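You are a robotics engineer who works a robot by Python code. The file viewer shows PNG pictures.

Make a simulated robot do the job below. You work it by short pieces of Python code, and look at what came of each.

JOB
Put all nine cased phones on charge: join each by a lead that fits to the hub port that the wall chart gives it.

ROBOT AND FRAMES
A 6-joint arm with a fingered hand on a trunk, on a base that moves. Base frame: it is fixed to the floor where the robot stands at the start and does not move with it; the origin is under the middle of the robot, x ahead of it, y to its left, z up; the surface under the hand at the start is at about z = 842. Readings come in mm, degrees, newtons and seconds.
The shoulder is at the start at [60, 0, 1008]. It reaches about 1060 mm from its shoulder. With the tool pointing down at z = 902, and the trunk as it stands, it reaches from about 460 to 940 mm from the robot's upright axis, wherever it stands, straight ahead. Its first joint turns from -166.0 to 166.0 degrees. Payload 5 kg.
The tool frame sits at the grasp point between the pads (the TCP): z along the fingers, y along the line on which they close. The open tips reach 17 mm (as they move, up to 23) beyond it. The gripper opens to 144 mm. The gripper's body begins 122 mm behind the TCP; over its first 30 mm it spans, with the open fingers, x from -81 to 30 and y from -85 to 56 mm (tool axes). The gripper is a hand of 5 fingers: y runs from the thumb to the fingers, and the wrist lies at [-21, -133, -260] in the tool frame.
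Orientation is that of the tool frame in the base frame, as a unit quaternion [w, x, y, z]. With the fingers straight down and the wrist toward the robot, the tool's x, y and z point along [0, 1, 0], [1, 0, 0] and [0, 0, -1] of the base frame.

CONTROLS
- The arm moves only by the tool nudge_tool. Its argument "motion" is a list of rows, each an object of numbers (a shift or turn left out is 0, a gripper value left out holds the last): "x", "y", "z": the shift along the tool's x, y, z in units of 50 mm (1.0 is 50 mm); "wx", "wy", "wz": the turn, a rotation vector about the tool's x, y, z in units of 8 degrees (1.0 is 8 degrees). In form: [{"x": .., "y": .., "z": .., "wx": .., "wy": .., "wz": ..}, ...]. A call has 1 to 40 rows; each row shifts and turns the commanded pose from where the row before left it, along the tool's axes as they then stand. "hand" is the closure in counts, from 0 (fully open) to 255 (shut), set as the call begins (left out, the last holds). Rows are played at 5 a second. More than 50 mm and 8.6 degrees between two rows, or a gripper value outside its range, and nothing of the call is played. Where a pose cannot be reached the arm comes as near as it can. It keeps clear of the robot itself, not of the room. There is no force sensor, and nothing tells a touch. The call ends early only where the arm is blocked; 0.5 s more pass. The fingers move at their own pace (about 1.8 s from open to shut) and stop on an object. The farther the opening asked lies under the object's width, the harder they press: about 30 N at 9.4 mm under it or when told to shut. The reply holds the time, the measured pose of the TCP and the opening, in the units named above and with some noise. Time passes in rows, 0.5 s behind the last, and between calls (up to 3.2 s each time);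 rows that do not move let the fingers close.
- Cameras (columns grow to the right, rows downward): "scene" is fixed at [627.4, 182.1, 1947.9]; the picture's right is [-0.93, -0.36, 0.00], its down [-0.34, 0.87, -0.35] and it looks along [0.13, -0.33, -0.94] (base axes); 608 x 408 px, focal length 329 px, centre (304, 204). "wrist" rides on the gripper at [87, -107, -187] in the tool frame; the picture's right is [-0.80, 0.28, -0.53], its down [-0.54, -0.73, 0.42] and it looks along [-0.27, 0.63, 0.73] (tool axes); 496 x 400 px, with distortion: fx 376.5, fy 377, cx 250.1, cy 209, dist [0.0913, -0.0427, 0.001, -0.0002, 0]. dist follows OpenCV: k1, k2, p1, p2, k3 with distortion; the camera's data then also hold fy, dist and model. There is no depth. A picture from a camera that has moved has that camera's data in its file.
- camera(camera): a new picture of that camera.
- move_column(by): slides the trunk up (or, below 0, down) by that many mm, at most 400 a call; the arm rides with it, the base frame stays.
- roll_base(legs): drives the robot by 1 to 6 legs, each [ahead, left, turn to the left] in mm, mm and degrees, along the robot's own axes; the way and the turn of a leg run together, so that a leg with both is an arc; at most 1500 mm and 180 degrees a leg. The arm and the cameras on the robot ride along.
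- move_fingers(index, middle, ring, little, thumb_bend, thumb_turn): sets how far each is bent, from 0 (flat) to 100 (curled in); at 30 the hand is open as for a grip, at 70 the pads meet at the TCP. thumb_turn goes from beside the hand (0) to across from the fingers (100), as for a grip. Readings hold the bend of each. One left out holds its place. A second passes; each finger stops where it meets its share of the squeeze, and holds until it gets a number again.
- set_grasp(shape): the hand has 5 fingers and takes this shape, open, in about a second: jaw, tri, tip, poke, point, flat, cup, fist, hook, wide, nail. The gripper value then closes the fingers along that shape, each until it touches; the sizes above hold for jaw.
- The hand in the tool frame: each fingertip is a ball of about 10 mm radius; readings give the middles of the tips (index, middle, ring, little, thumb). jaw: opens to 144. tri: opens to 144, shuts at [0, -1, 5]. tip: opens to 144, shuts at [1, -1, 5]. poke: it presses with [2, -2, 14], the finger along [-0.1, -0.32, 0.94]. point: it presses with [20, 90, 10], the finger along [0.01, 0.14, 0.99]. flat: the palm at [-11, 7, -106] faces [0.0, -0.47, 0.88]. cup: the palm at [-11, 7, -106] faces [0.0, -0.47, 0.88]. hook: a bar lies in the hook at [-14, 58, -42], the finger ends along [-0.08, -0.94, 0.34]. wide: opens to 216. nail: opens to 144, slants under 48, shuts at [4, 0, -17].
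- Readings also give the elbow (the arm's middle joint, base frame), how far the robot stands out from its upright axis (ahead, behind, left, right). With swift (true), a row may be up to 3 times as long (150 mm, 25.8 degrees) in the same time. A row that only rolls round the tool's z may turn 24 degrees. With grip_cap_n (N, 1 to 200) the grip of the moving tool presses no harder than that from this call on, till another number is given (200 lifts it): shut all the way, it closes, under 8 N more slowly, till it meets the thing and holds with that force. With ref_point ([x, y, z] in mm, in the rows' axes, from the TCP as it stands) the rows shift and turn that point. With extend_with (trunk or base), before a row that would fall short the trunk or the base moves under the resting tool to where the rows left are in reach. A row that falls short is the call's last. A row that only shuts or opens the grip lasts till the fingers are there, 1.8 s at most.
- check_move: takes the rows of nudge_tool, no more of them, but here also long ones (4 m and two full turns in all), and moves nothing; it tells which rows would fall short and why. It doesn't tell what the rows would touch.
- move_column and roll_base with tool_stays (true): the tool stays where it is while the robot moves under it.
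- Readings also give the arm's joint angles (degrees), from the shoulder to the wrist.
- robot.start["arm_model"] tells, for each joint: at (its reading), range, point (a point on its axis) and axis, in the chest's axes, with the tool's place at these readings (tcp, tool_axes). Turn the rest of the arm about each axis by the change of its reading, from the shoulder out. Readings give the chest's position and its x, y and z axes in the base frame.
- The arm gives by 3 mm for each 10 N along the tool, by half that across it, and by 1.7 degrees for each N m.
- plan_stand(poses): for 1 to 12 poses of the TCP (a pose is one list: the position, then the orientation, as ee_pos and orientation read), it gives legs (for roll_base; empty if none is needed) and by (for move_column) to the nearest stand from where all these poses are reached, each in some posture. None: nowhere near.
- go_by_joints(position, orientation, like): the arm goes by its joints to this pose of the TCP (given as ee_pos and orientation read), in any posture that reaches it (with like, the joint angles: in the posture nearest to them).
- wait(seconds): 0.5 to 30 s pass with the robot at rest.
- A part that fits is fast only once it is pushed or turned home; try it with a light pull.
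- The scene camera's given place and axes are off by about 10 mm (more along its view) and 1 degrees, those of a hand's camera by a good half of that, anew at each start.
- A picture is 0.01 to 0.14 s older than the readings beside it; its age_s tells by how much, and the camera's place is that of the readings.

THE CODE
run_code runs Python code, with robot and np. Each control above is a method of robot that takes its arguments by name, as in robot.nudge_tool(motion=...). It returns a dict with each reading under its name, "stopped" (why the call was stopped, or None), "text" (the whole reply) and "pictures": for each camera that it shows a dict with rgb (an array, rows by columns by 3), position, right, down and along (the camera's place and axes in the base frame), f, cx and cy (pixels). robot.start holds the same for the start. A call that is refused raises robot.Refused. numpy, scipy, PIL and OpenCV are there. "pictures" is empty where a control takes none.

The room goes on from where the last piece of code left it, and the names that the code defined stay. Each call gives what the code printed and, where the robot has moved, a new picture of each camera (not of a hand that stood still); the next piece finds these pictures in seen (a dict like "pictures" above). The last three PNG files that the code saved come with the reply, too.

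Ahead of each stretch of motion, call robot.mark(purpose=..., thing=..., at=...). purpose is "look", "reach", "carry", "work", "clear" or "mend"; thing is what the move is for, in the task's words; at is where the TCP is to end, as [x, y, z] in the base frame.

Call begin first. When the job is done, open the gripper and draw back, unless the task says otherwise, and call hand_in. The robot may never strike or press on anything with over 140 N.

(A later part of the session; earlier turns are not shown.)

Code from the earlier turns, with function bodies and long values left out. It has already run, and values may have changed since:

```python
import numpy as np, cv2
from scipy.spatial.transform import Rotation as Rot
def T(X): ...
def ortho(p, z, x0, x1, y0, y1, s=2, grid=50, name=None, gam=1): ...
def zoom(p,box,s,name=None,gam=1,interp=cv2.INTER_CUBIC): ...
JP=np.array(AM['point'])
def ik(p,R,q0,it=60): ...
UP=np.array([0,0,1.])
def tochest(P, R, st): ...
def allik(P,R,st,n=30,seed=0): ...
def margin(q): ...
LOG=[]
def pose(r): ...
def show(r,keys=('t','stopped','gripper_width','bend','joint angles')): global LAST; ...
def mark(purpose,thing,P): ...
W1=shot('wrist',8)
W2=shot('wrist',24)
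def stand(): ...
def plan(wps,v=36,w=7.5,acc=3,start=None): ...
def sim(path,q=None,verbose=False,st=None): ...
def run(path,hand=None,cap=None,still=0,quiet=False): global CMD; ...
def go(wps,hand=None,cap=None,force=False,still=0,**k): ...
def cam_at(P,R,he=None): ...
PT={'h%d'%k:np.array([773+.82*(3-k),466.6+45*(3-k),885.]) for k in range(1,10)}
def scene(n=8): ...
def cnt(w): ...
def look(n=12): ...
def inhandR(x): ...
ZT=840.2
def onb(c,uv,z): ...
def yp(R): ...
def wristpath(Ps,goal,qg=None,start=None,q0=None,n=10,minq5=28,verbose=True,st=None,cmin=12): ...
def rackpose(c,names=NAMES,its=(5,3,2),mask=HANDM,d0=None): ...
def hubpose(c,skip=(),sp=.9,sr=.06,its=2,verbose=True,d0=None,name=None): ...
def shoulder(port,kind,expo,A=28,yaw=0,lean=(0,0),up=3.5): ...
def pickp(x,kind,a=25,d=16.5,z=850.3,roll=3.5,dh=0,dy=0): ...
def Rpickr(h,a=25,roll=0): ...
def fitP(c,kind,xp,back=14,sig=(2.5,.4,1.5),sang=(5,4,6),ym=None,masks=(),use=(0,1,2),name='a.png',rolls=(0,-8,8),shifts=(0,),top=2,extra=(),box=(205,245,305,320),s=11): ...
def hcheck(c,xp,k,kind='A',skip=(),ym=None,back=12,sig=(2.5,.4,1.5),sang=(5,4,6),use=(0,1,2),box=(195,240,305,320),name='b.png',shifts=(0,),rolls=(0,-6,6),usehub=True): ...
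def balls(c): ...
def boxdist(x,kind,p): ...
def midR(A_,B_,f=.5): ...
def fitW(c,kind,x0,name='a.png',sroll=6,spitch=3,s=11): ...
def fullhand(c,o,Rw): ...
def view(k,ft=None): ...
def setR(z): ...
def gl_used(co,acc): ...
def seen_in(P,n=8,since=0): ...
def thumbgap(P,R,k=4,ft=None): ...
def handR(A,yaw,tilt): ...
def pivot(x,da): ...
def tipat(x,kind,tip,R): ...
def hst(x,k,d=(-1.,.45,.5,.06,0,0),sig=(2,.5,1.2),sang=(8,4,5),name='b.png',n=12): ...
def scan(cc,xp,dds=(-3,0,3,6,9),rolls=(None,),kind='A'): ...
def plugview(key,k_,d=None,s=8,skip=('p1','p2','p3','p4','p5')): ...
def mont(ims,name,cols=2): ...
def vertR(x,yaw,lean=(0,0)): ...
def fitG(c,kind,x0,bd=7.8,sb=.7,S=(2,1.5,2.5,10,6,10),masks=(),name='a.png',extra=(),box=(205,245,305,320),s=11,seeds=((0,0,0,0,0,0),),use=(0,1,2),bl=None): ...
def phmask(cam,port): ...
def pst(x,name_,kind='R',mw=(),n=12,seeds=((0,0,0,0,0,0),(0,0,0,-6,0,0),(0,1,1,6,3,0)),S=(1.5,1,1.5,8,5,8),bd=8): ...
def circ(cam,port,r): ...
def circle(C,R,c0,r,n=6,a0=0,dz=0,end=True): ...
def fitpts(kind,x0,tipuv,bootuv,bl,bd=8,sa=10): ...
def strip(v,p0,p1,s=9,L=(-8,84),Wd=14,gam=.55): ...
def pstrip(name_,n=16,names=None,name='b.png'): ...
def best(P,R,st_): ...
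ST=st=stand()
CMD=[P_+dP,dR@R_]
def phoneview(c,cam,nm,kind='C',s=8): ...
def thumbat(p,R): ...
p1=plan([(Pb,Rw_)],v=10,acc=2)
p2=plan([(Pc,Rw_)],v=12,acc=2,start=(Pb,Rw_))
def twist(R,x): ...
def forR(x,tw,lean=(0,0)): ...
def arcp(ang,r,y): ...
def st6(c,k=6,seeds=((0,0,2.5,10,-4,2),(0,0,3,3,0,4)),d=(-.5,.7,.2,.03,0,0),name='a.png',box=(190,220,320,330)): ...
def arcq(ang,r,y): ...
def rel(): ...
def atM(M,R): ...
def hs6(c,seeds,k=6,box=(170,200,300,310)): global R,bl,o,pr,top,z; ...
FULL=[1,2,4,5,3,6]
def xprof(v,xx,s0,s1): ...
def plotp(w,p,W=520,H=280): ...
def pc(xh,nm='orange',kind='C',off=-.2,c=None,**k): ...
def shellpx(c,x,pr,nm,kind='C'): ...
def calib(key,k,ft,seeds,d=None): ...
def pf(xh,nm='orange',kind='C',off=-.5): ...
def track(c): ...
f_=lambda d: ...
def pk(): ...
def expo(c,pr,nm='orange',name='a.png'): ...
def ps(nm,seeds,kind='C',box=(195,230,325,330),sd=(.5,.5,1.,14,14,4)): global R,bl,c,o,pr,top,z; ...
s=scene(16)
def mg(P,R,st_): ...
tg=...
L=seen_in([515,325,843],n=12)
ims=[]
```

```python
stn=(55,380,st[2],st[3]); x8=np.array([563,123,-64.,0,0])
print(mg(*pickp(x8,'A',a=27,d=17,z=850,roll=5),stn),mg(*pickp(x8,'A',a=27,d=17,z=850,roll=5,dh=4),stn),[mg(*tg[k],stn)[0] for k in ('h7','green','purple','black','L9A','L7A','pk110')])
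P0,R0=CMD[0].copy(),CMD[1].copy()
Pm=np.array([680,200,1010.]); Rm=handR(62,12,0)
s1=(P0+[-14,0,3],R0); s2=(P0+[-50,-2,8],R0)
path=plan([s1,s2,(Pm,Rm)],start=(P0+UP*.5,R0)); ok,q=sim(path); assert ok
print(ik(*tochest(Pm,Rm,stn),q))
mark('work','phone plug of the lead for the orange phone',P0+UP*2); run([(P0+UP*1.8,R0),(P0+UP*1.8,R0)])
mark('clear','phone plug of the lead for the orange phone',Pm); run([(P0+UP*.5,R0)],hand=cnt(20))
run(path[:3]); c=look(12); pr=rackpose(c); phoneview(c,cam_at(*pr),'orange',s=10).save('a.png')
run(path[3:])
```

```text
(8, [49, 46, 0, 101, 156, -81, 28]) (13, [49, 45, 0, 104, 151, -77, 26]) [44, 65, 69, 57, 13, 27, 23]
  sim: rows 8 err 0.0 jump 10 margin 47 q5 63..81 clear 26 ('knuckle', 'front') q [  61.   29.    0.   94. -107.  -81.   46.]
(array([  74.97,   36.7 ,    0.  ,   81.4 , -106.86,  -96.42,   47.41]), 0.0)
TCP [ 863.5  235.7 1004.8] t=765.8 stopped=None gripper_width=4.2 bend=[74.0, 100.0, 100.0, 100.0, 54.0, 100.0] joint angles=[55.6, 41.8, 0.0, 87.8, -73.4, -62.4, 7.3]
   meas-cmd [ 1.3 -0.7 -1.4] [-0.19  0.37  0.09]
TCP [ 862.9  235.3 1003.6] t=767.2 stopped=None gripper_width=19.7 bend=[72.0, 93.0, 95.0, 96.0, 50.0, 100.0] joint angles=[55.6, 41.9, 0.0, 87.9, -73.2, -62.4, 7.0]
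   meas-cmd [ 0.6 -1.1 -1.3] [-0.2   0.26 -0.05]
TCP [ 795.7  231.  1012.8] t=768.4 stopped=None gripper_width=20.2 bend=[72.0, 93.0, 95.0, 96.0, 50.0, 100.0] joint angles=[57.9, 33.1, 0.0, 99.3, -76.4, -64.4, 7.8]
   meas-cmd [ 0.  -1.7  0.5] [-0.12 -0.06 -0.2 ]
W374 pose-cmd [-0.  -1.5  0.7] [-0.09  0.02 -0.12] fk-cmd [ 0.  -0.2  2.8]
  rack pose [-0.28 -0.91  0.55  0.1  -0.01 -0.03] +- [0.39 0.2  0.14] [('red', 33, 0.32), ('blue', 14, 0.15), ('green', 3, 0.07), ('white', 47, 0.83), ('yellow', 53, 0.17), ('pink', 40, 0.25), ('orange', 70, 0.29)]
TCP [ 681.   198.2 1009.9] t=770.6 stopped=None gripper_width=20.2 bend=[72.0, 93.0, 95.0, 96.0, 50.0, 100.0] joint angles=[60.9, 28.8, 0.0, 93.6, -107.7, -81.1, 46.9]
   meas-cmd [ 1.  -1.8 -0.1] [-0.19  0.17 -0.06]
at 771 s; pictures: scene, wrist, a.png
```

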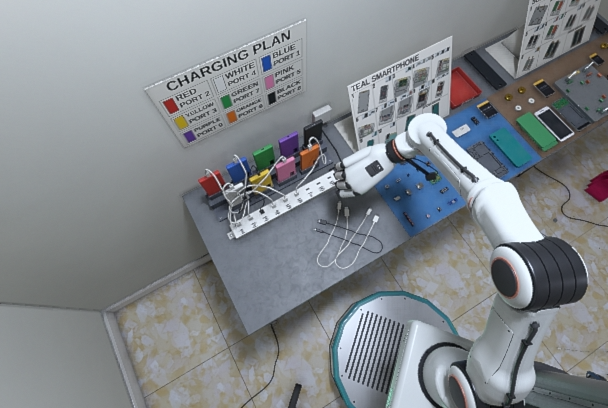

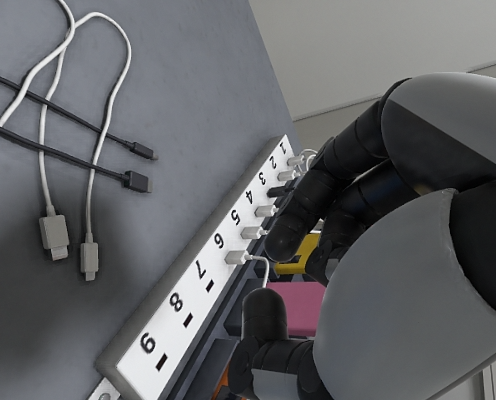

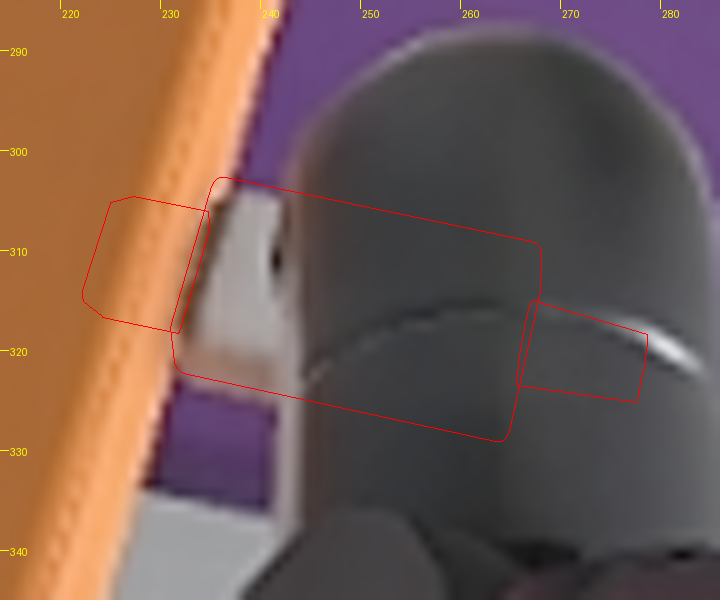

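```python
d_=np.array([55,380.])-np.array(st[:2]); h_=np.radians(st[2]); leg=[float(d_@[np.cos(h_),np.sin(h_)]),float(d_@[-np.sin(h_),np.cos(h_)]),0.]; print(leg)
x8=np.array([563,123,-64.,0,0]); Pg,Rg=pickp(x8,'A',a=27,d=17,z=850,roll=5,dh=3); Ph=Pg+UP*70
qn=ik(*tochest(Pm,Rm,stn),np.array(LAST['joint angles'],float))[0]
W=wristpath([np.array([630,190,1020.]),np.array([585,150,980.])],(Ph,Rg),q0=qn,st=stn,n=14)
qp=best(Ph,Rg,stn)[1]
P7,R7=shoulder(PT['h7'],'A',20,A=27,up=-7)
W2=wristpath([np.array([570,280,980.]),np.array([590,520,1030.]),np.array([600,650,1050.])],(np.array([620,640,1040.]),handR(60,0,0)),start=(Ph,Rg),q0=qp,st=stn,n=14)
```

```text
[114.74145920871621, 101.26948539615273, 0.0]
  wristpath turn 246 (direct 119) clear 101 (45, -25) [[-7, 56, 10], [-42, 54, 23], [-72, 62, 28], [-106, 80, 31], [-142, 102, 28], [-176, 114, 22], [143, 119, 13]]
Traceback (most recent call last):
  File "code588", line 7, in <module>
    W2=wristpath([np.array([570,280,980.]),np.array([590,520,1030.]),np.array([600,650,1050.])],(np.array([620,640,1040.]),handR(60,0,0)),start=(Ph,Rg),q0=qp,st=stn,n=14)
  File "code113", line 27, in wristpath
    best.sort(key=lambda b:b[0]); b=best[0]
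                                    ~~~~^^^
IndexError: list index out of range
at 771 s; pictures: none, as the robot has not moved
```

```python
mark('reach','hub plug of the lead for the green phone',Pm)
r=robot.roll_base(legs=[leg],tool_stays=True); show(r); print(r['text'][:300]); ST=st=stand(); print(st)
P_,R_=pose(r); print((P_-CMD[0]).round(1),np.degrees(Rot.from_matrix(R_@CMD[1].T).as_rotvec()).round(2)); CMD=[P_,R_]
c=look(12); pr=hubpose(c,skip=tuple('p%d'%j for j in FULL),sp=3,sr=.3)
```

```text
TCP [ 680.6  200.6 1010.6] t=775.8 stopped=stopped in leg 1: the robot was blocked (the scanner: something stands in the base's way); the commanded pose is now the measured one gripper_width=20.2 bend=[72.0, 93.0, 95.0, 96.0, 50.0, 100.0] joint angles=[70.6, 33.4, 0.0, 86.5, -107.6, -91.0, 46.8]
t: 775.8
ee_pos: [658.4, -264.4, 1010.6]
orientation: [0.232, 0.228, 0.944, -0.058]
gripper_width: 20.2
shape: nail
bend: [72.0, 93.0, 95.0, 96.0, 50.0, 100.0]
fingertips: [[3.9, 21.2, -16.0], [-11.5, -4.7, -66.9], [-35.0, -10.5, -77.4], [-52.1, -11.6, -86.9], [3.3, -22.1, -16.9]]
joint angles: [70.
(np.float64(46.532428783969394), np.float64(329.44394526453937), np.float64(38.91310275139494), np.float64(1147.6))
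[0.6 0.6 0.6] [-0.27  0.29  0.06]
W375 pose-cmd [-0.4 -1.  -0.3] [-0.   -0.   -0.04] fk-cmd [-0.  -0.2 -0. ]
  hub pose [-0.87  0.34  0.45 -0.04 -0.06  0.03] +- [0.74 0.17 0.66] [('d1', np.float64(0.93), [-0.0, 0.1]), ('d2', np.float64(0.95), [0.0, -0.0]), ('d3', np.float64(0.95), [-0.0, -0.0]), ('d4', np.float64(0.94), [0.0, -0.0]), ('d5', np.float64(0.96), [0.0, 0.0]), ('d7', np.float64(0.97), [0.0, 0.1]), ('d8', np.float64(0.97), [-0.1, 0.0]), ('p8', np.float64(0.99), [-0.0, -0.1]), ('d9', np.float64(0.97), [0.1, -0.2]), ('p9', np.float64(0.99), [-0.0, 0.1])]
at 776 s; pictures: scene, wrist
```

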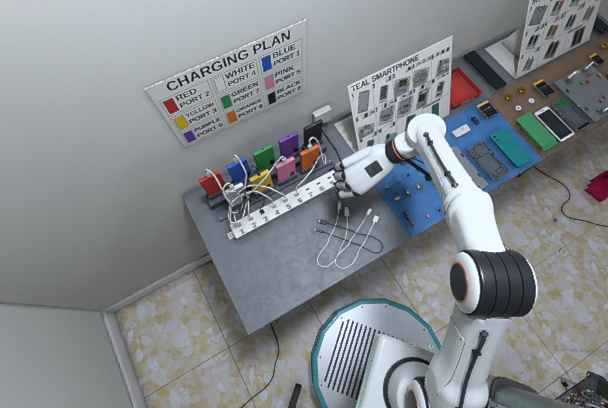

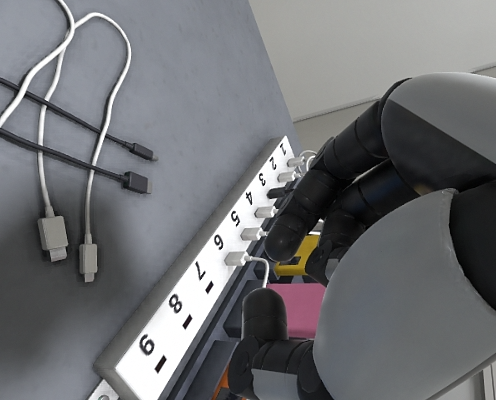

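```python
for a_ in (24,27,30):
    print(a_,[mg(*pickp(x8,'A',a=a_,d=17,z=850,roll=r_,dh=dh_),st) for dh_,r_ in ((0,5),(4,5),(8,5),(4,0),(4,8))])
print([mg(*pickp(np.array([652,308,38.]),'A',a=a_,d=17,z=850,roll=5),st) for a_ in (20,24,28)])
c=view('W375',LAST['fingertips']); c['pr']=pr; c.update(cam_at(*pr))
x7a,_=fitW(c,'A',[643,204,-31,0,0],name='a.png'); x7c,_=fitW(c,'C',[675,211,-30,0,0],name='b.png'); x9a,_=fitW(c,'A',[652,308,38,0,0],name=None); x9r,_=fitW(c,'R',[631.5,335.6,40.5,0,0],name=None)
print(seen_in([563,123,844]))
```

```text
24 [(1, [45, 46, 0, 99, 163, -84, 27]), (5, [44, 45, 0, 102, 159, -81, 25]), (9, [44, 44, 0, 105, 155, -78, 24]), (7, [45, 42, 0, 105, 157, -74, 24]), (4, [43, 47, 0, 100, 160, -85, 26])]
27 [(4, [44, 46, 0, 100, 160, -83, 31]), (8, [43, 45, 0, 103, 156, -80, 29]), (12, [43, 44, 0, 106, 152, -77, 28]), (10, [44, 42, 0, 106, 154, -74, 28]), (6, [43, 47, 0, 101, 158, -84, 30])]
30 [(6, [43, 47, 0, 101, 158, -83, 35]), (10, [42, 45, 0, 104, 154, -80, 33]), (14, [42, 44, 0, 107, 150, -77, 32]), (12, [43, 42, 0, 107, 152, -74, 33]), (8, [42, 47, 0, 102, 156, -84, 34])]
[(14, [41, 29, 0, 133, 49, -36, 22]), (12, [43, 30, 0, 135, 40, -39, 33]), (11, [45, 31, 0, 136, 32, -43, 43])]
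   bench fit 87.4 [639.5 204.1 -30.2   7.1   1.6]
   bench fit 59.6 [673.8 212.8 -36.5   1.1  -1.7]
   bench fit 52.5 [651.4 309.1  41.5  -2.4  -3.7]
   bench fit 44.4 [632.5 336.3  39.4  -0.1   0.5]
[(488, 'W0', [115, 223])]
at 776 s; pictures: a.png, b.png
```

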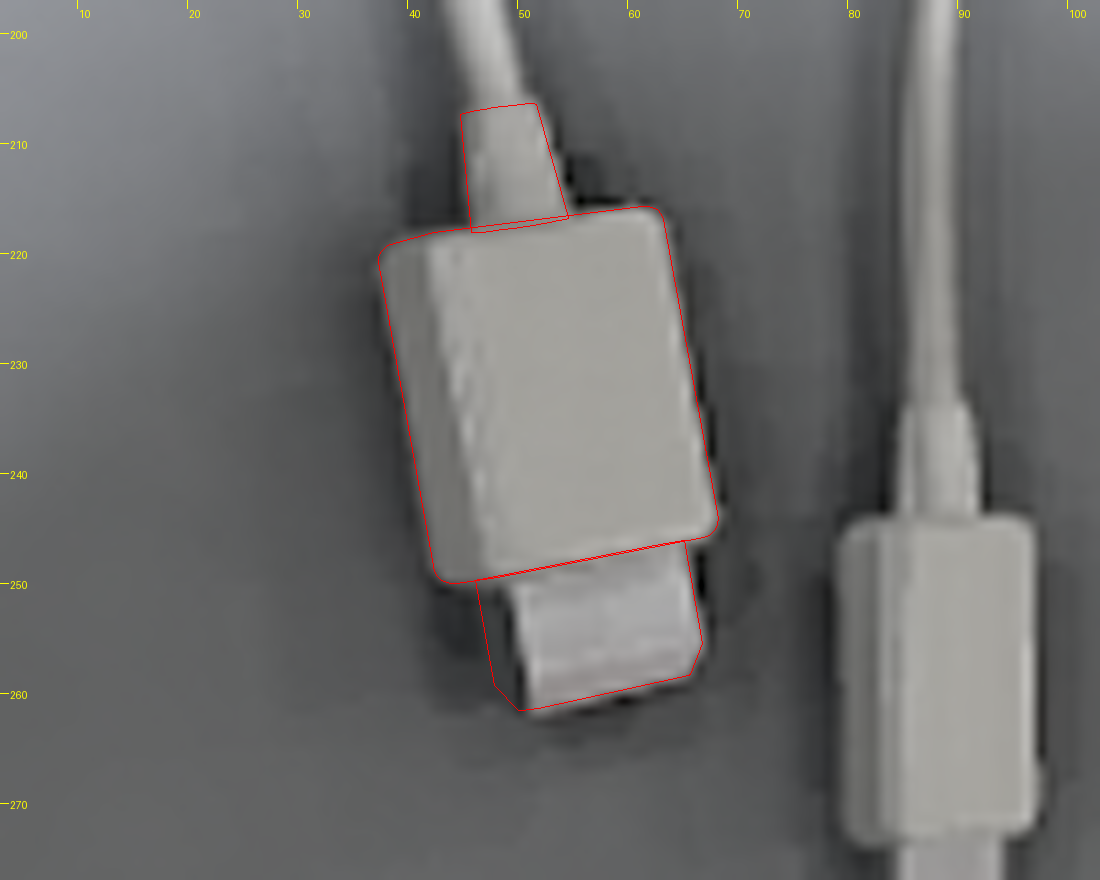

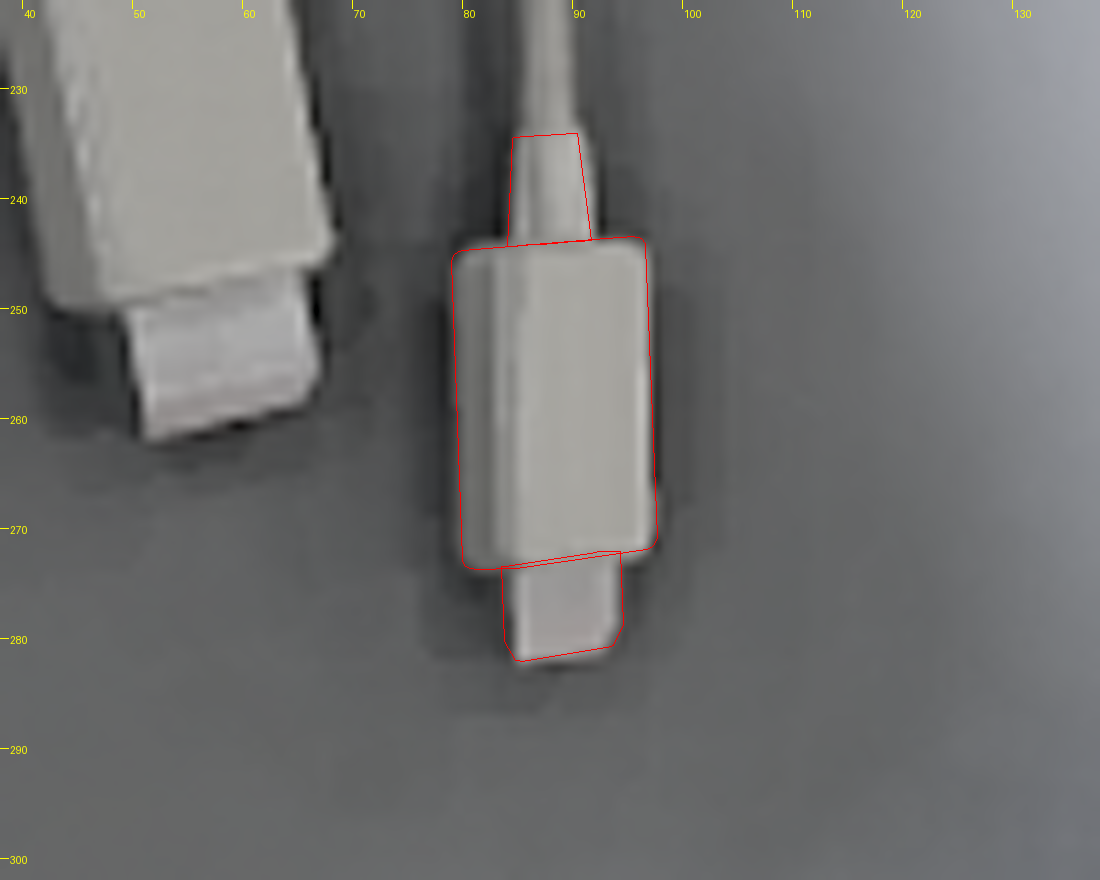

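```python
Pg,Rg=pickp(x8,'A',a=28,d=19,z=850,roll=3,dh=3); Ph=Pg+UP*30
W=wristpath([np.array([630,210,1015.]),np.array([580,165,960.])],(Ph+UP*25,Rg),n=14); path=plan(W+[(Ph,Rg)],w=8.2); ok,q=sim(path); assert ok
mark('reach','hub plug of the lead for the green phone',Ph); run(path,hand=cnt(24))
c=look(12); x,(o,R)=fitW(c,'A',x8); xc_,_=fitW(c,'C',[598,128,-68,0,0],name='b.png')
```

```text
Traceback (most recent call last):
  File "code591", line 2, in <module>
    W=wristpath([np.array([630,210,1015.]),np.array([580,165,960.])],(Ph+UP*25,Rg),n=14); path=plan(W+[(Ph,Rg)],w=8.2); ok,q=sim(path); assert ok
  File "code113", line 27, in wristpath
    best.sort(key=lambda b:b[0]); b=best[0]
                                    ~~~~^^^
IndexError: list index out of range
at 776 s; pictures: none, as the robot has not moved
```

```python
for dz in (0,30,55,100):
    print(dz,mg(Pg+UP*dz,Rg,st))
print([q.round(0) for q in allik(Ph+UP*25,Rg,st,30)])
```

```text
0 (8, [43, 44, 0, 104, 156, -78, 31])
30 (6, [43, 40, 0, 105, 158, -81, 29])
55 (5, [43, 37, 0, 106, 159, -83, 28])
100 (2, [43, 32, 0, 106, 162, -87, 26])
[array([ 43.,  37.,   0., 106., -69.,  83., 161.]), array([ 43.,  37.,   0., 106., 159., -83.,  28.])]
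at 776 s; pictures: none, as the robot has not moved
```

```python
W=wristpath([np.array([690,200,1005.]),np.array([670,185,985.]),np.array([610,150,945.])],(Ph+UP*20,Rg),n=14); path=plan(W+[(Ph,Rg)],w=8.2); ok,q=sim(path); assert ok
mark('reach','hub plug of the lead for the green phone',Ph); run(path,hand=cnt(24))
c=look(12); x,(o,R)=fitW(c,'A',x8); xc_,_=fitW(c,'C',[598,128,-68,0,0],name='b.png')
```

```text
wristpath turn 245 (direct 119) clear 82 (15, -25) [[0, 55, 9], [-23, 48, 27], [-52, 53, 37], [-84, 67, 41], [-121, 88, 40], [-162, 107, 34], [147, 120, 17]]
  sim: rows 33 err 0.0 jump 11 margin 5 q5 72..90 clear 38 ('curl2', 'table') q [ 43.  40.   0. 105. 158. -81.  29.]
TCP [557.4 134.9 862.8] t=782.7 stopped=None gripper_width=22.7 bend=[72.0, 93.0, 95.0, 96.0, 48.0, 100.0] joint angles=[43.2, 40.5, 0.0, 105.1, 157.4, -81.0, 29.6]
   meas-cmd [ 1.3 -0.5 -0.6] [-0.24  0.08 -0.02]
W376 pose-cmd [ 0.9 -1.1 -0.8] [-0.25  0.05 -0.01] fk-cmd [ 0.7 -1.4  0.1]
   bench fit 42.3 [563.2 126.5 -57.8  -1.1  -2.2]
   bench fit 52.9 [597.  130.5 -63.8   0.7   0.2]
at 783 s; pictures: scene, wrist, a.png, b.png
```

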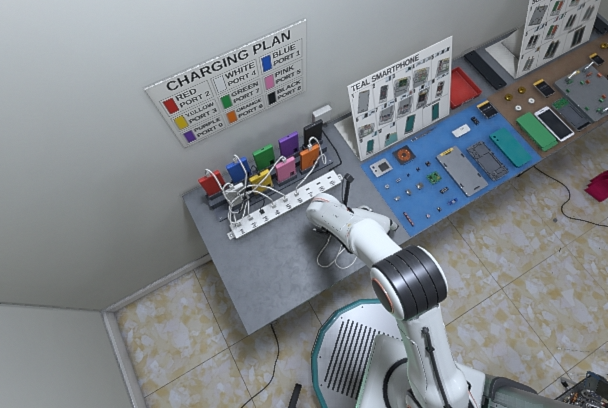

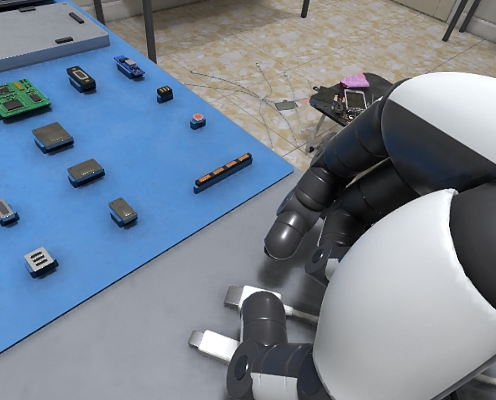

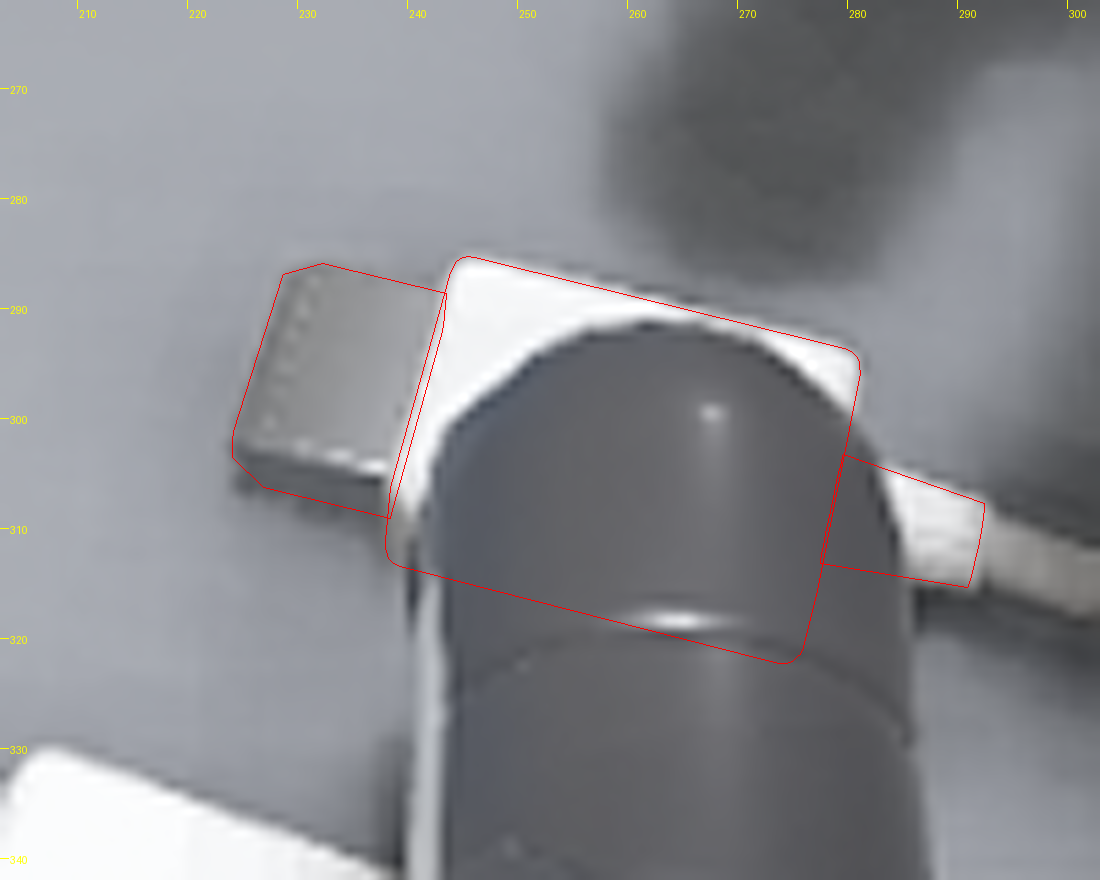

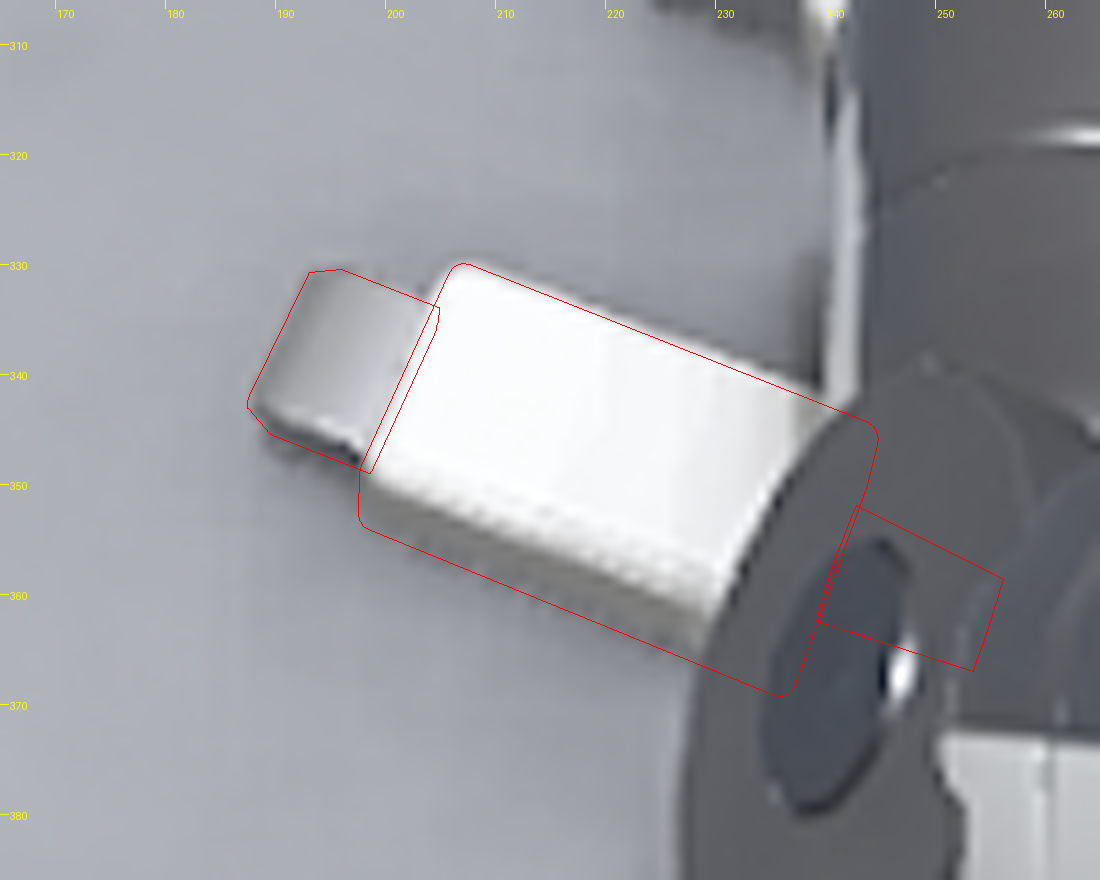

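```python
Pg,Rg=pickp(x,'A',a=28,d=19,z=850.3,roll=4); Pg=Pg+[-.6,.9,0]
mark('reach','hub plug of the lead for the green phone',Pg)
go([(Pg+UP*10,Rg),(Pg,Rg)],v=10,acc=2)
c=look(8); x2,(o,R)=fitW(c,'A',x,name='b.png'); bl=balls(c)@c['pr'][1].T+c['pr'][0]; print([(R.T@(b-o)).round(1) for b in bl],bl[:,2]-ZT)
```

```text
sim: rows 5 err 0.0 jump 1 margin 7 q5 77..80 clear 9 ('curl2', 'table') q [ 42.  43.   0. 106. 153. -77.  30.]
TCP [556.4 139.  835.9] t=784.2 stopped=None gripper_width=23.7 bend=[72.0, 93.0, 95.0, 96.0, 48.0, 100.0] joint angles=[42.2, 43.0, 0.0, 106.5, 152.8, -77.1, 30.2]
   meas-cmd [2.6 0.3 2.2] [-0.04 -0.35  0.36]
W377 pose-cmd [ 2.2 -0.1  2.8] [-0.02 -0.4   0.33] fk-cmd [2.4 0.4 2.7]
   bench fit 91.1 [563.9 126.2 -58.7  -5.7  -2.5]
[array([-18.6,  22. ,  -6.1]), array([-20.3, -21.6, -10.7])] [13.77 14.12]
at 785 s; pictures: scene, wrist, b.png
```

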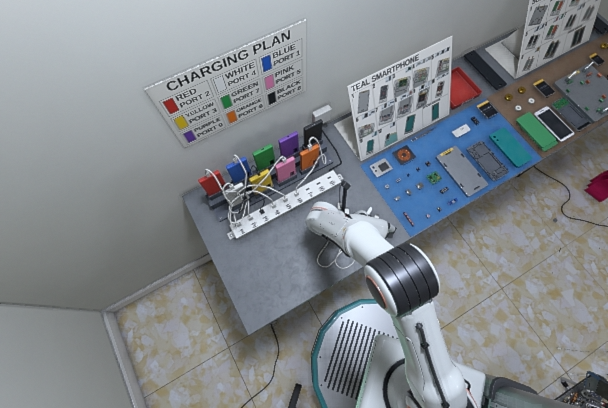

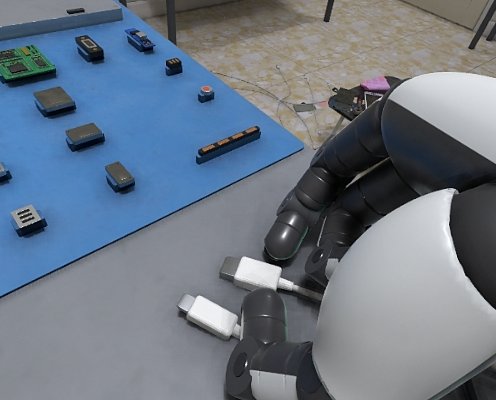

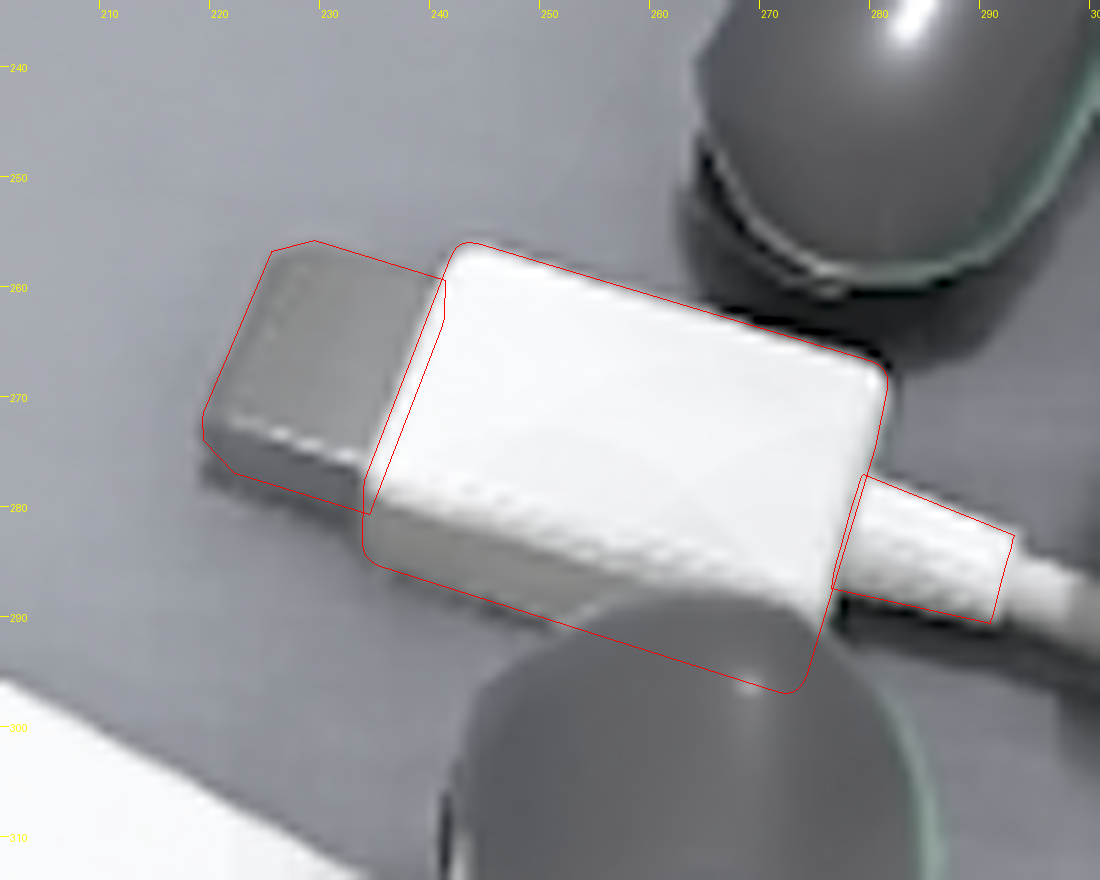

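```python
P0,R0=CMD[0].copy(),CMD[1].copy()
run([(P0-UP*.5,R0)],hand=255,cap=13,still=3)
mark('carry','hub plug of the lead for the green phone',P0+UP*25)
go([(P0+UP*25,R0)],v=8,acc=2)
c=look(12); xp=fullhand(c,o+UP*22,R); print(xp.round(1))
x=fitP(c,'A',xp,back=12,sig=(2.5,1,2.5),sang=(6,5,15),rolls=(0,-15,15),top=3)
print([round(float(boxdist(x,'A',b)),1) for b in balls(c)],balls(c))
```

```text
TCP [555.9 139.1 836.2] t=786.4 stopped=None gripper_width=10.3 bend=[74.0, 99.0, 100.0, 100.0, 51.0, 100.0] joint angles=[42.3, 43.1, 0.0, 106.3, 152.9, -77.1, 30.0]
   meas-cmd [2.1 0.4 3. ] [ 0.09 -0.32  0.11]
  sim: rows 5 err 0.0 jump 1 margin 9 q5 78..79 clear 12 ('curl2', 'table') q [ 42.  40.   0. 107. 155. -79.  29.]
TCP [554.7 137.3 857. ] t=788.6 stopped=None gripper_width=8.6 bend=[74.0, 100.0, 100.0, 100.0, 51.0, 100.0] joint angles=[42.5, 40.4, 0.0, 107.0, 154.3, -79.2, 28.9]
   meas-cmd [ 0.8 -1.4 -1.7] [-0.19 -0.02  0.1 ]
W378 pose-cmd [ 1.  -1.2 -1. ] [-0.13  0.02  0.12] fk-cmd [ 1.1 -2.3 -0.7]
[17.1 -1.  -1.5 30.6  0.8 -1.6]
   fit 74.5 [16.8 -2.8  0.1 29.3 -3.1 -4.7] tip [24.8 -3.3  4.6]
   fit 74.5 [16.8 -2.8  0.1 29.2 -3.1 -4.8] tip [24.8 -3.3  4.5]
   fit 63.7 [17.5 -2.6 -1.3 26.7 -2.9 20.9] tip [25.7 -3.1  2.8]
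[7.4, 9.5] [[  3.77  12.5  -15.2 ]
 [  3.35 -17.18 -17.6 ]]
at 789 s; pictures: scene, wrist, a.png
```

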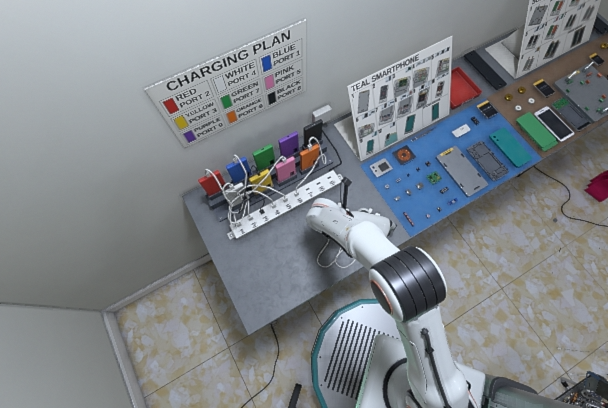

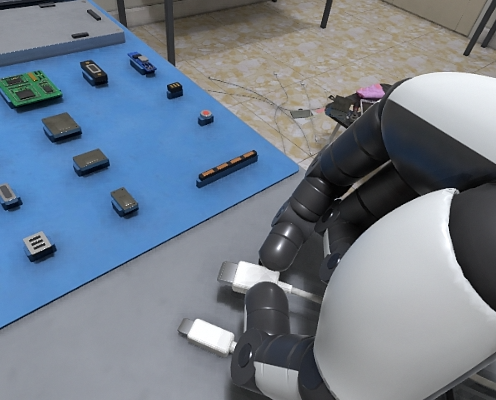

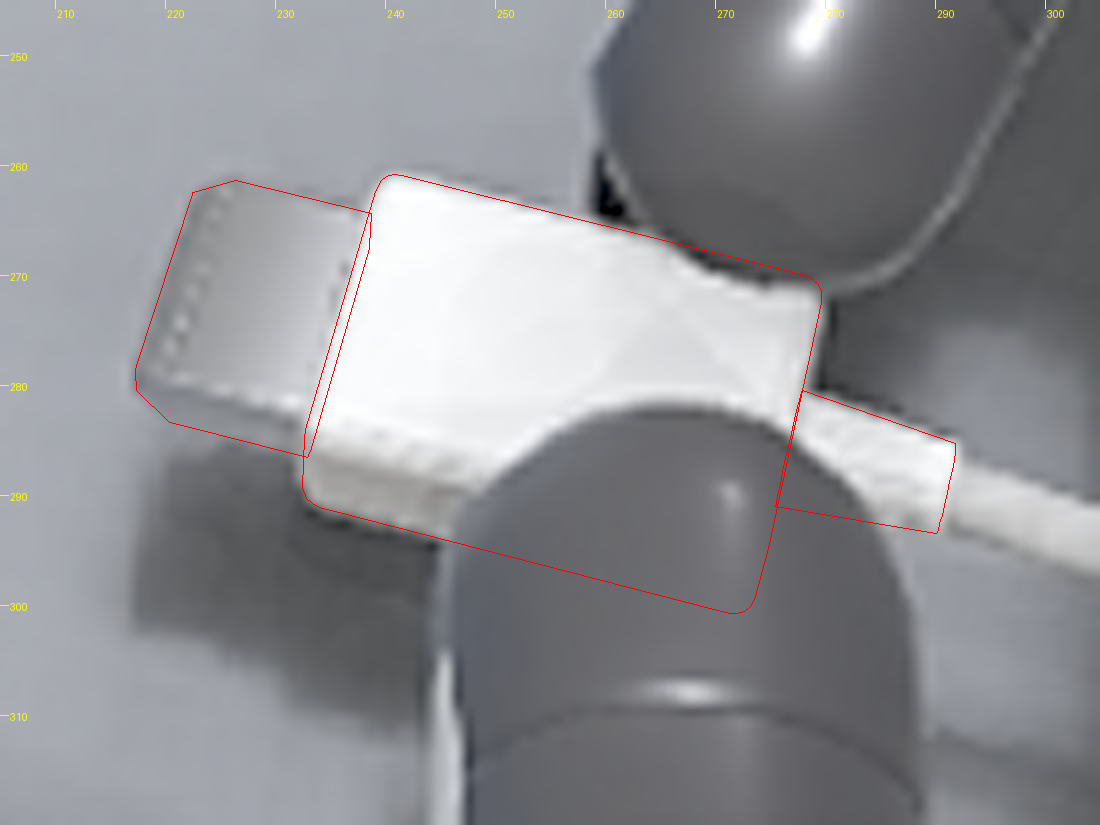

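```python
xh=x.copy(); port=PT['h7']
Ptop=np.array([630,550,1335.])
for Rtop in (Rpickr(100,28,3),handR(85,-70,0),handR(60,-50,0),handR(40,-30,0)):
    print(yp(Rtop),mg(Ptop,Rtop,st))
Rt=forR(xh,4.5); Pt=tipat(xh,'A',port+UP*10,Rt); print(mg(Pt,Rt,st))
Rtop=handR(70,-55,0)
W1=wristpath([np.array([620,230,930.]),np.array([650,370,1070.]),np.array([645,490,1230.])],(Ptop,Rtop),n=14); p1=plan(W1,w=8.2,v=40); ok,q=sim(p1)
W2=wristpath([np.array([650,500,1230.]),np.array([700,400,1060.]),Pt+[-25,15,45]],(Pt,Rt),start=(Ptop,Rtop),q0=q,n=10); p2=plan(W2,start=(Ptop,Rtop),v=40); sim(p2,q)
```

```text
[-80. 118.   3.] (-1, None)
[-71.  85.   0.] (-1, None)
[-51.  60.   0.] (-1, None)
[-31.  40.   0.] (-1, None)
  hand A 29.3 yaw -0.2 tilt 3.1
(41, [64, 44, 0, 106, -60, -70, -17])
Traceback (most recent call last):
  File "code596", line 7, in <module>
    W1=wristpath([np.array([620,230,930.]),np.array([650,370,1070.]),np.array([645,490,1230.])],(Ptop,Rtop),n=14); p1=plan(W1,w=8.2,v=40); ok,q=sim(p1)
  File "code113", line 27, in wristpath
    best.sort(key=lambda b:b[0]); b=best[0]
                                    ~~~~^^^
IndexError: list index out of range
at 789 s; pictures: none, as the robot has not moved
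```

```python
for Pq in ([630,550,1335],[700,560,1330],[660,620,1280],[700,650,1250],[750,550,1335]):
    out=[]
    for A_,yw_ in ((118,-80),(90,-70),(60,-50),(30,-20),(30,10),(15,0)):
        Q=[q for q in allik(np.array(Pq,float),handR(A_,yw_,0),st,16) if q[5]<0]
        out.append([(round(margin(q)),q.round(0).astype(int).tolist()) for q in Q][:1])
    print(Pq,out)
print(JP.round(0))
```

```text
[630, 550, 1335] [[(5, [36, -3, 0, 91, -130, -67, -167])], [(6, [23, -1, 0, 83, -158, -71, -164])], [], [], [(33, [36, -17, 0, 114, -100, -56, 46])], [(18, [28, -25, 0, 129, -81, -30, 9])]]
[700, 560, 1330] [[(7, [35, 8, 0, 79, -131, -68, -165])], [(7, [24, 11, 0, 70, -157, -73, -164])], [], [], [(43, [35, -5, 0, 104, -100, -54, 44])], [(27, [29, -13, 0, 120, -74, -31, 2])]]
[660, 620, 1280] [[(6, [27, 3, 0, 93, -137, -55, -166])], [], [], [], [(32, [26, -9, 0, 115, -98, -41, 35])], [(19, [18, -14, 0, 128, -48, -22, -27])]]
[700, 650, 1250] [[(6, [25, 10, 0, 88, -139, -51, -166])], [], [], [(2, [6, -1, 0, 112, 112, -15, -170])], [(36, [23, -1, 0, 111, -93, -37, 28])], [(24, [16, -4, 0, 123, -33, -25, -40])]]
[750, 550, 1335] [[(9, [37, 18, 0, 67, -130, -72, -163])], [(7, [26, 20, 0, 57, -154, -78, -165])], [], [], [(52, [37, 3, 0, 95, -100, -57, 45])], [(35, [31, -5, 0, 112, -76, -34, 5])]]
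[[  60.    0. -171.]
 [  60.    0.    0.]
 [  53.   12.  106.]
 [  57.    7.  356.]
 [ 118. -111.  390.]
 [ 248. -358.  380.]
 [ 290. -358.  324.]]
at 789 s; pictures: none, as the robot has not moved
```

```python
Ptop=np.array([690,570,1335.]); Rtop=handR(30,4,3)
W1=wristpath([np.array([625,230,915.]),np.array([660,380,960.]),np.array([670,510,1060.]),np.array([680,565,1200.])],(Ptop,Rtop),n=16); p1=plan(W1,w=8.2,v=40); ok,q=sim(p1)
for P_,R_ in p1[::3]: print(P_.round(0),yp(R_),(R_@inhandR(xh)[:,0]).round(2))
p2=plan([(np.array([690,520,1250.]),midR(Rtop,Rt,.2)),(np.array([715,390,1050.]),midR(Rtop,Rt,.7)),(Pt+[-22,10,35],Rt),(Pt,Rt)],start=(Ptop,Rtop),v=40); sim(p2,q)
```

```text
wristpath turn 239 (direct 142) clear 57 (0, -25) [[149, 119, 15], [-162, 109, 29], [-119, 95, 34], [-83, 82, 37], [-48, 64, 38], [-20, 48, 33], [-3, 39, 21], [2, 33, 9]]
  sim: rows 32 err 0.0 jump 11 margin 2 q5 44..79 clear 36 ('curl2', 'table') q [  32.   -9.    0.  108. -102.  -44.   46.]
[556. 140. 860.] [125. 118.   5.] [ 0.61 -0.79 -0.02]
[576. 157. 875.] [145. 119.  13.] [ 0.84 -0.54 -0.03]
[598. 183. 891.] [168. 117.  22.] [ 0.98 -0.18 -0.09]
[619. 216. 909.] [-166.  111.   29.] [ 0.96  0.19 -0.19]
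[637. 264. 927.] [-139.  102.   33.] [ 0.8   0.52 -0.3 ]
[653. 332. 944.] [-111.   93.   35.] [ 0.52  0.75 -0.4 ]
[662. 406. 973.] [-83.  82.  37.] [ 0.2   0.84 -0.5 ]
[ 667.  482. 1027.] [-53.  67.  38.] [-0.07  0.79 -0.62]
[ 673.  536. 1106.] [-24.  50.  34.] [-0.21  0.59 -0.78]
[ 681.  566. 1217.] [-3. 38. 20.] [-0.17  0.29 -0.94]
[ 689.  570. 1322.] [ 3. 31.  5.] [-0.03  0.03 -1.  ]
  sim: rows 16 err 0.0 jump 8 margin 21 q5 45..70 clear 39 ('knuckle', 'hub') q [ 64.  44.   0. 106. -60. -70. -17.]
at 789 s; pictures: none, as the robot has not moved
```

```python
mark('carry','hub plug of the lead for the green phone',Ptop); run(p1)
s=scene(8); zoom(s,(170,110,400,340),4.5,'a.png',gam=.8)
c=look(8); x=fitP(c,'A',xh,back=12,sig=(2.5,1,2.5),sang=(8,5,12),rolls=(0,-15,15),top=2,name='b.png'); print([round(float(boxdist(x,'A',b)),1) for b in balls(c)])
```

```text
TCP [ 688.5  570.4 1335.2] t=795.5 stopped=None gripper_width=7.6 bend=[74.0, 100.0, 100.0, 100.0, 52.0, 100.0] joint angles=[31.6, -9.3, 0.0, 108.4, -101.7, -44.3, 46.1]
   meas-cmd [-1.5  0.4  0.2] [ 0.04  0.04 -0.13]
W379 pose-cmd [-1.4  0.3 -0.4] [ 0.15 -0.01 -0.1 ] fk-cmd [ 0.  -0.9  1.6]
   fit 61.4 [ 18.2  -2.7  -1.   23.3  -0.9 -11.2] tip [26.7 -2.8  2.6]
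   fit 61.3 [ 18.2  -2.7  -1.1  23.4  -0.8 -11.1] tip [26.7 -2.8  2.6]
[8.4, 10.3]
at 801 s; pictures: scene, wrist, a.png, b.png
```

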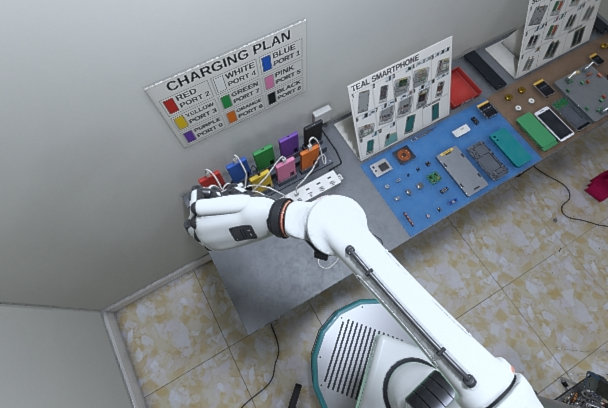

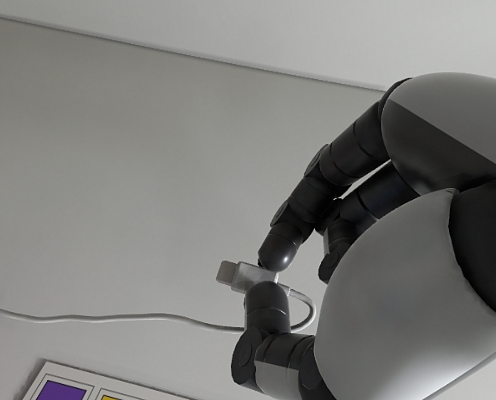

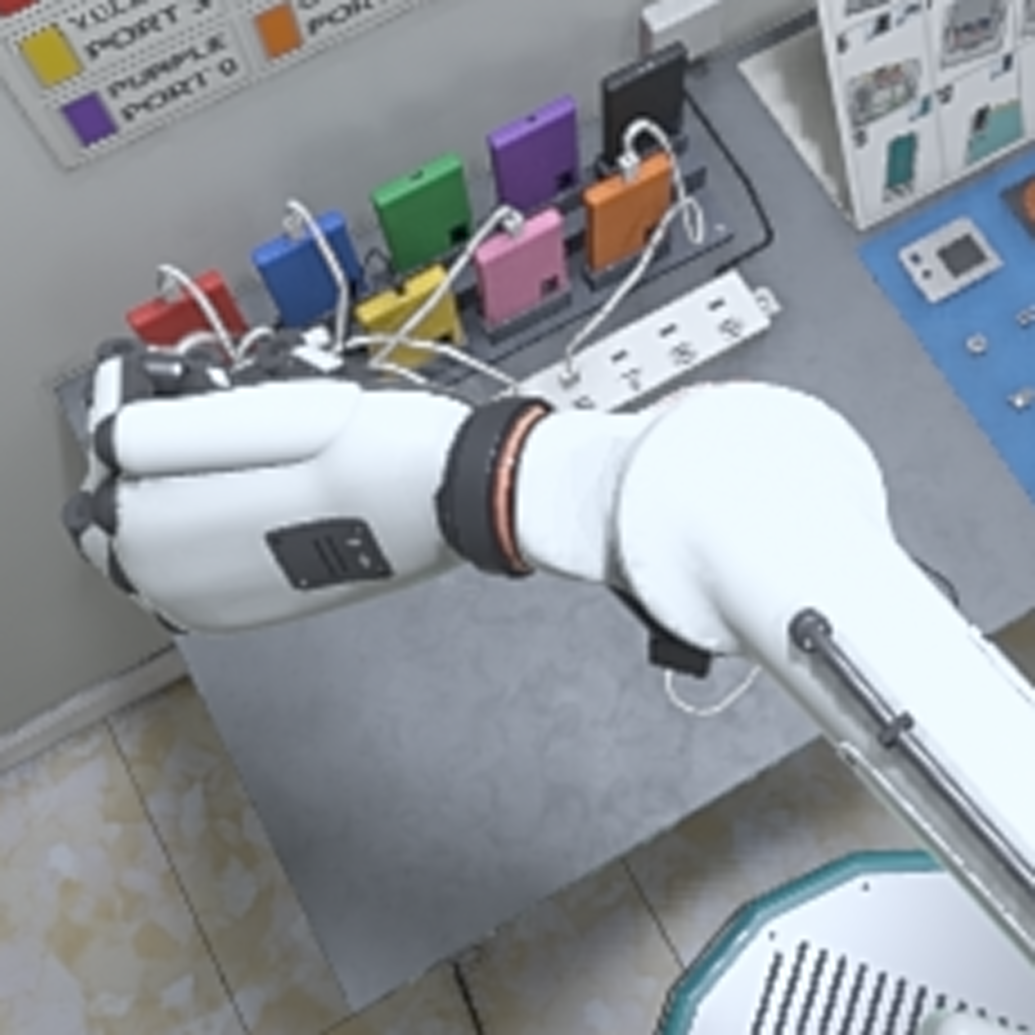

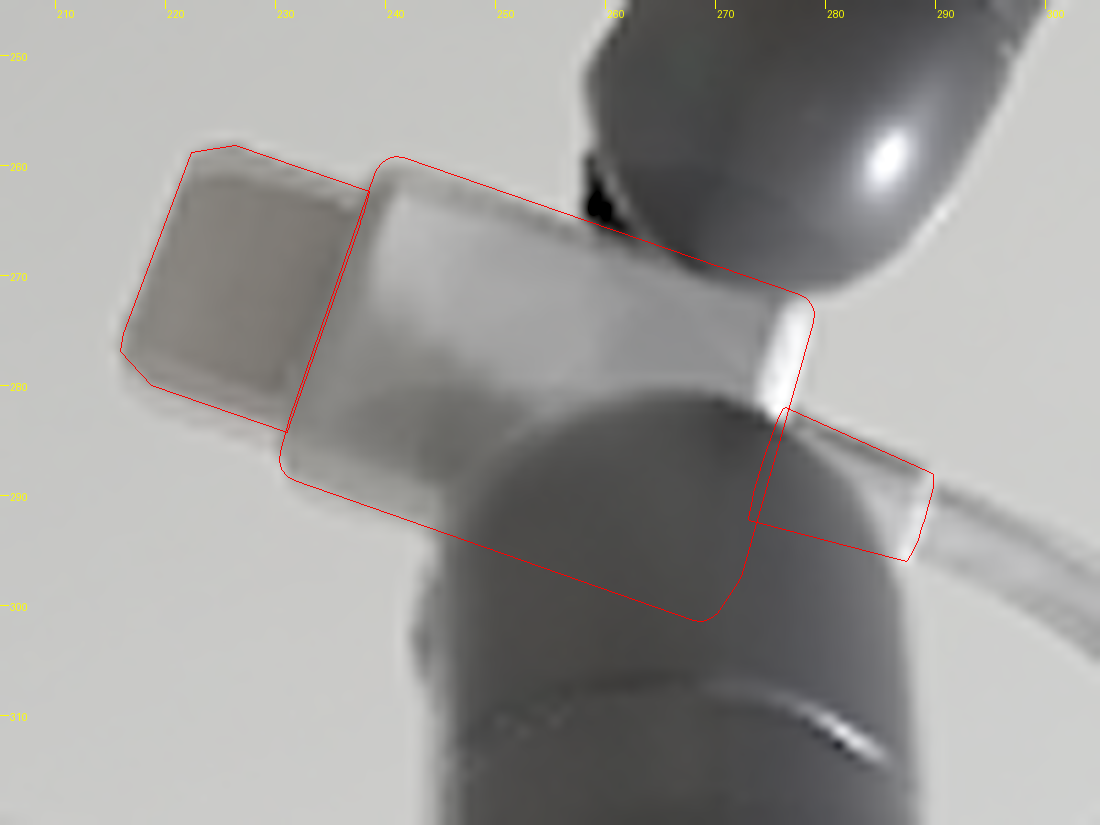

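```python
xh=x.copy(); xh[5]=-5; Rt=forR(xh,4.5); Pt=tipat(xh,'A',port+UP*11+[-2,0,0],Rt)
p2=plan([(np.array([610,575,1285.]),handR(32,6,3)),(np.array([578,560,1205.]),handR(33,8,3)),(np.array([625,470,1085.]),handR(31,5,3)),(np.array([700,365,985.]),midR(handR(31,5,3),Rt,.7)),(Pt+[-20,14,28],Rt),(Pt,Rt)],v=30); ok,q=sim(p2); assert ok
mark('carry','hub plug of the lead for the green phone',Pt); run(p2)
c=look(12); x,pr,e=hcheck(c,xh,7,sig=(2.5,.8,2),sang=(8,4,8),rolls=(0,-8,8)); print([round(float(boxdist(x,'A',b)),1) for b in balls(c)],balls(c))
s=scene(8); ortho(s,844,430,760,60,700,s=1.6,name='a.png',gam=.8);
```

```text
hand A 23.3 yaw -0.5 tilt 0.9
  sim: rows 24 err 0.0 jump 7 margin 7 q5 44..73 clear 29 ('cam', 'table') q [ 64.  44.   0. 109. -53. -73. -27.]
TCP [775.8 289.1 905.2] t=807.2 stopped=None gripper_width=6.4 bend=[74.0, 100.0, 100.0, 100.0, 52.0, 100.0] joint angles=[63.6, 43.9, 0.0, 109.1, -53.6, -72.7, -27.3]
   meas-cmd [-0.1 -1.6 -1.9] [-0.27  0.24  0.02]
W380 pose-cmd [-0.  -1.6 -1.6] [-0.23  0.25  0.03] fk-cmd [-0.1 -0.8 -0.4]
  hub pose [-0.78  0.97 -0.07  0.13 -0.01 -0.01] +- [0.3  0.21 0.06] [('d2', np.float64(0.65), [0.0, -0.4]), ('d3', np.float64(0.84), [-0.1, 0.2]), ('d4', np.float64(0.8), [-0.0, -0.0]), ('d5', np.float64(0.87), [-0.0, 0.0]), ('d6', np.float64(0.8), [0.2, -0.3]), ('d7', np.float64(0.72), [-0.1, 0.6]), ('d8', np.float64(0.87), [0.0, 0.0]), ('p8', np.float64(0.89), [-0.2, 0.3])]
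   fit 64.7 [ 17.1  -3.4   0.4  27.7  -1.2 -12.1] tip [25.2 -3.5  4.6]
tip-port [-0.51 -1.53  9.87] lean [ 4.2 -0.5] twist 11.5 pose-cmd [-0.8 -0.7 -1.7]
[8.7, 8.5] [[  4.58  12.03 -15.2 ]
 [  2.5  -16.9  -16.7 ]]
at 807 s; pictures: scene, wrist, b.png, a.png
```

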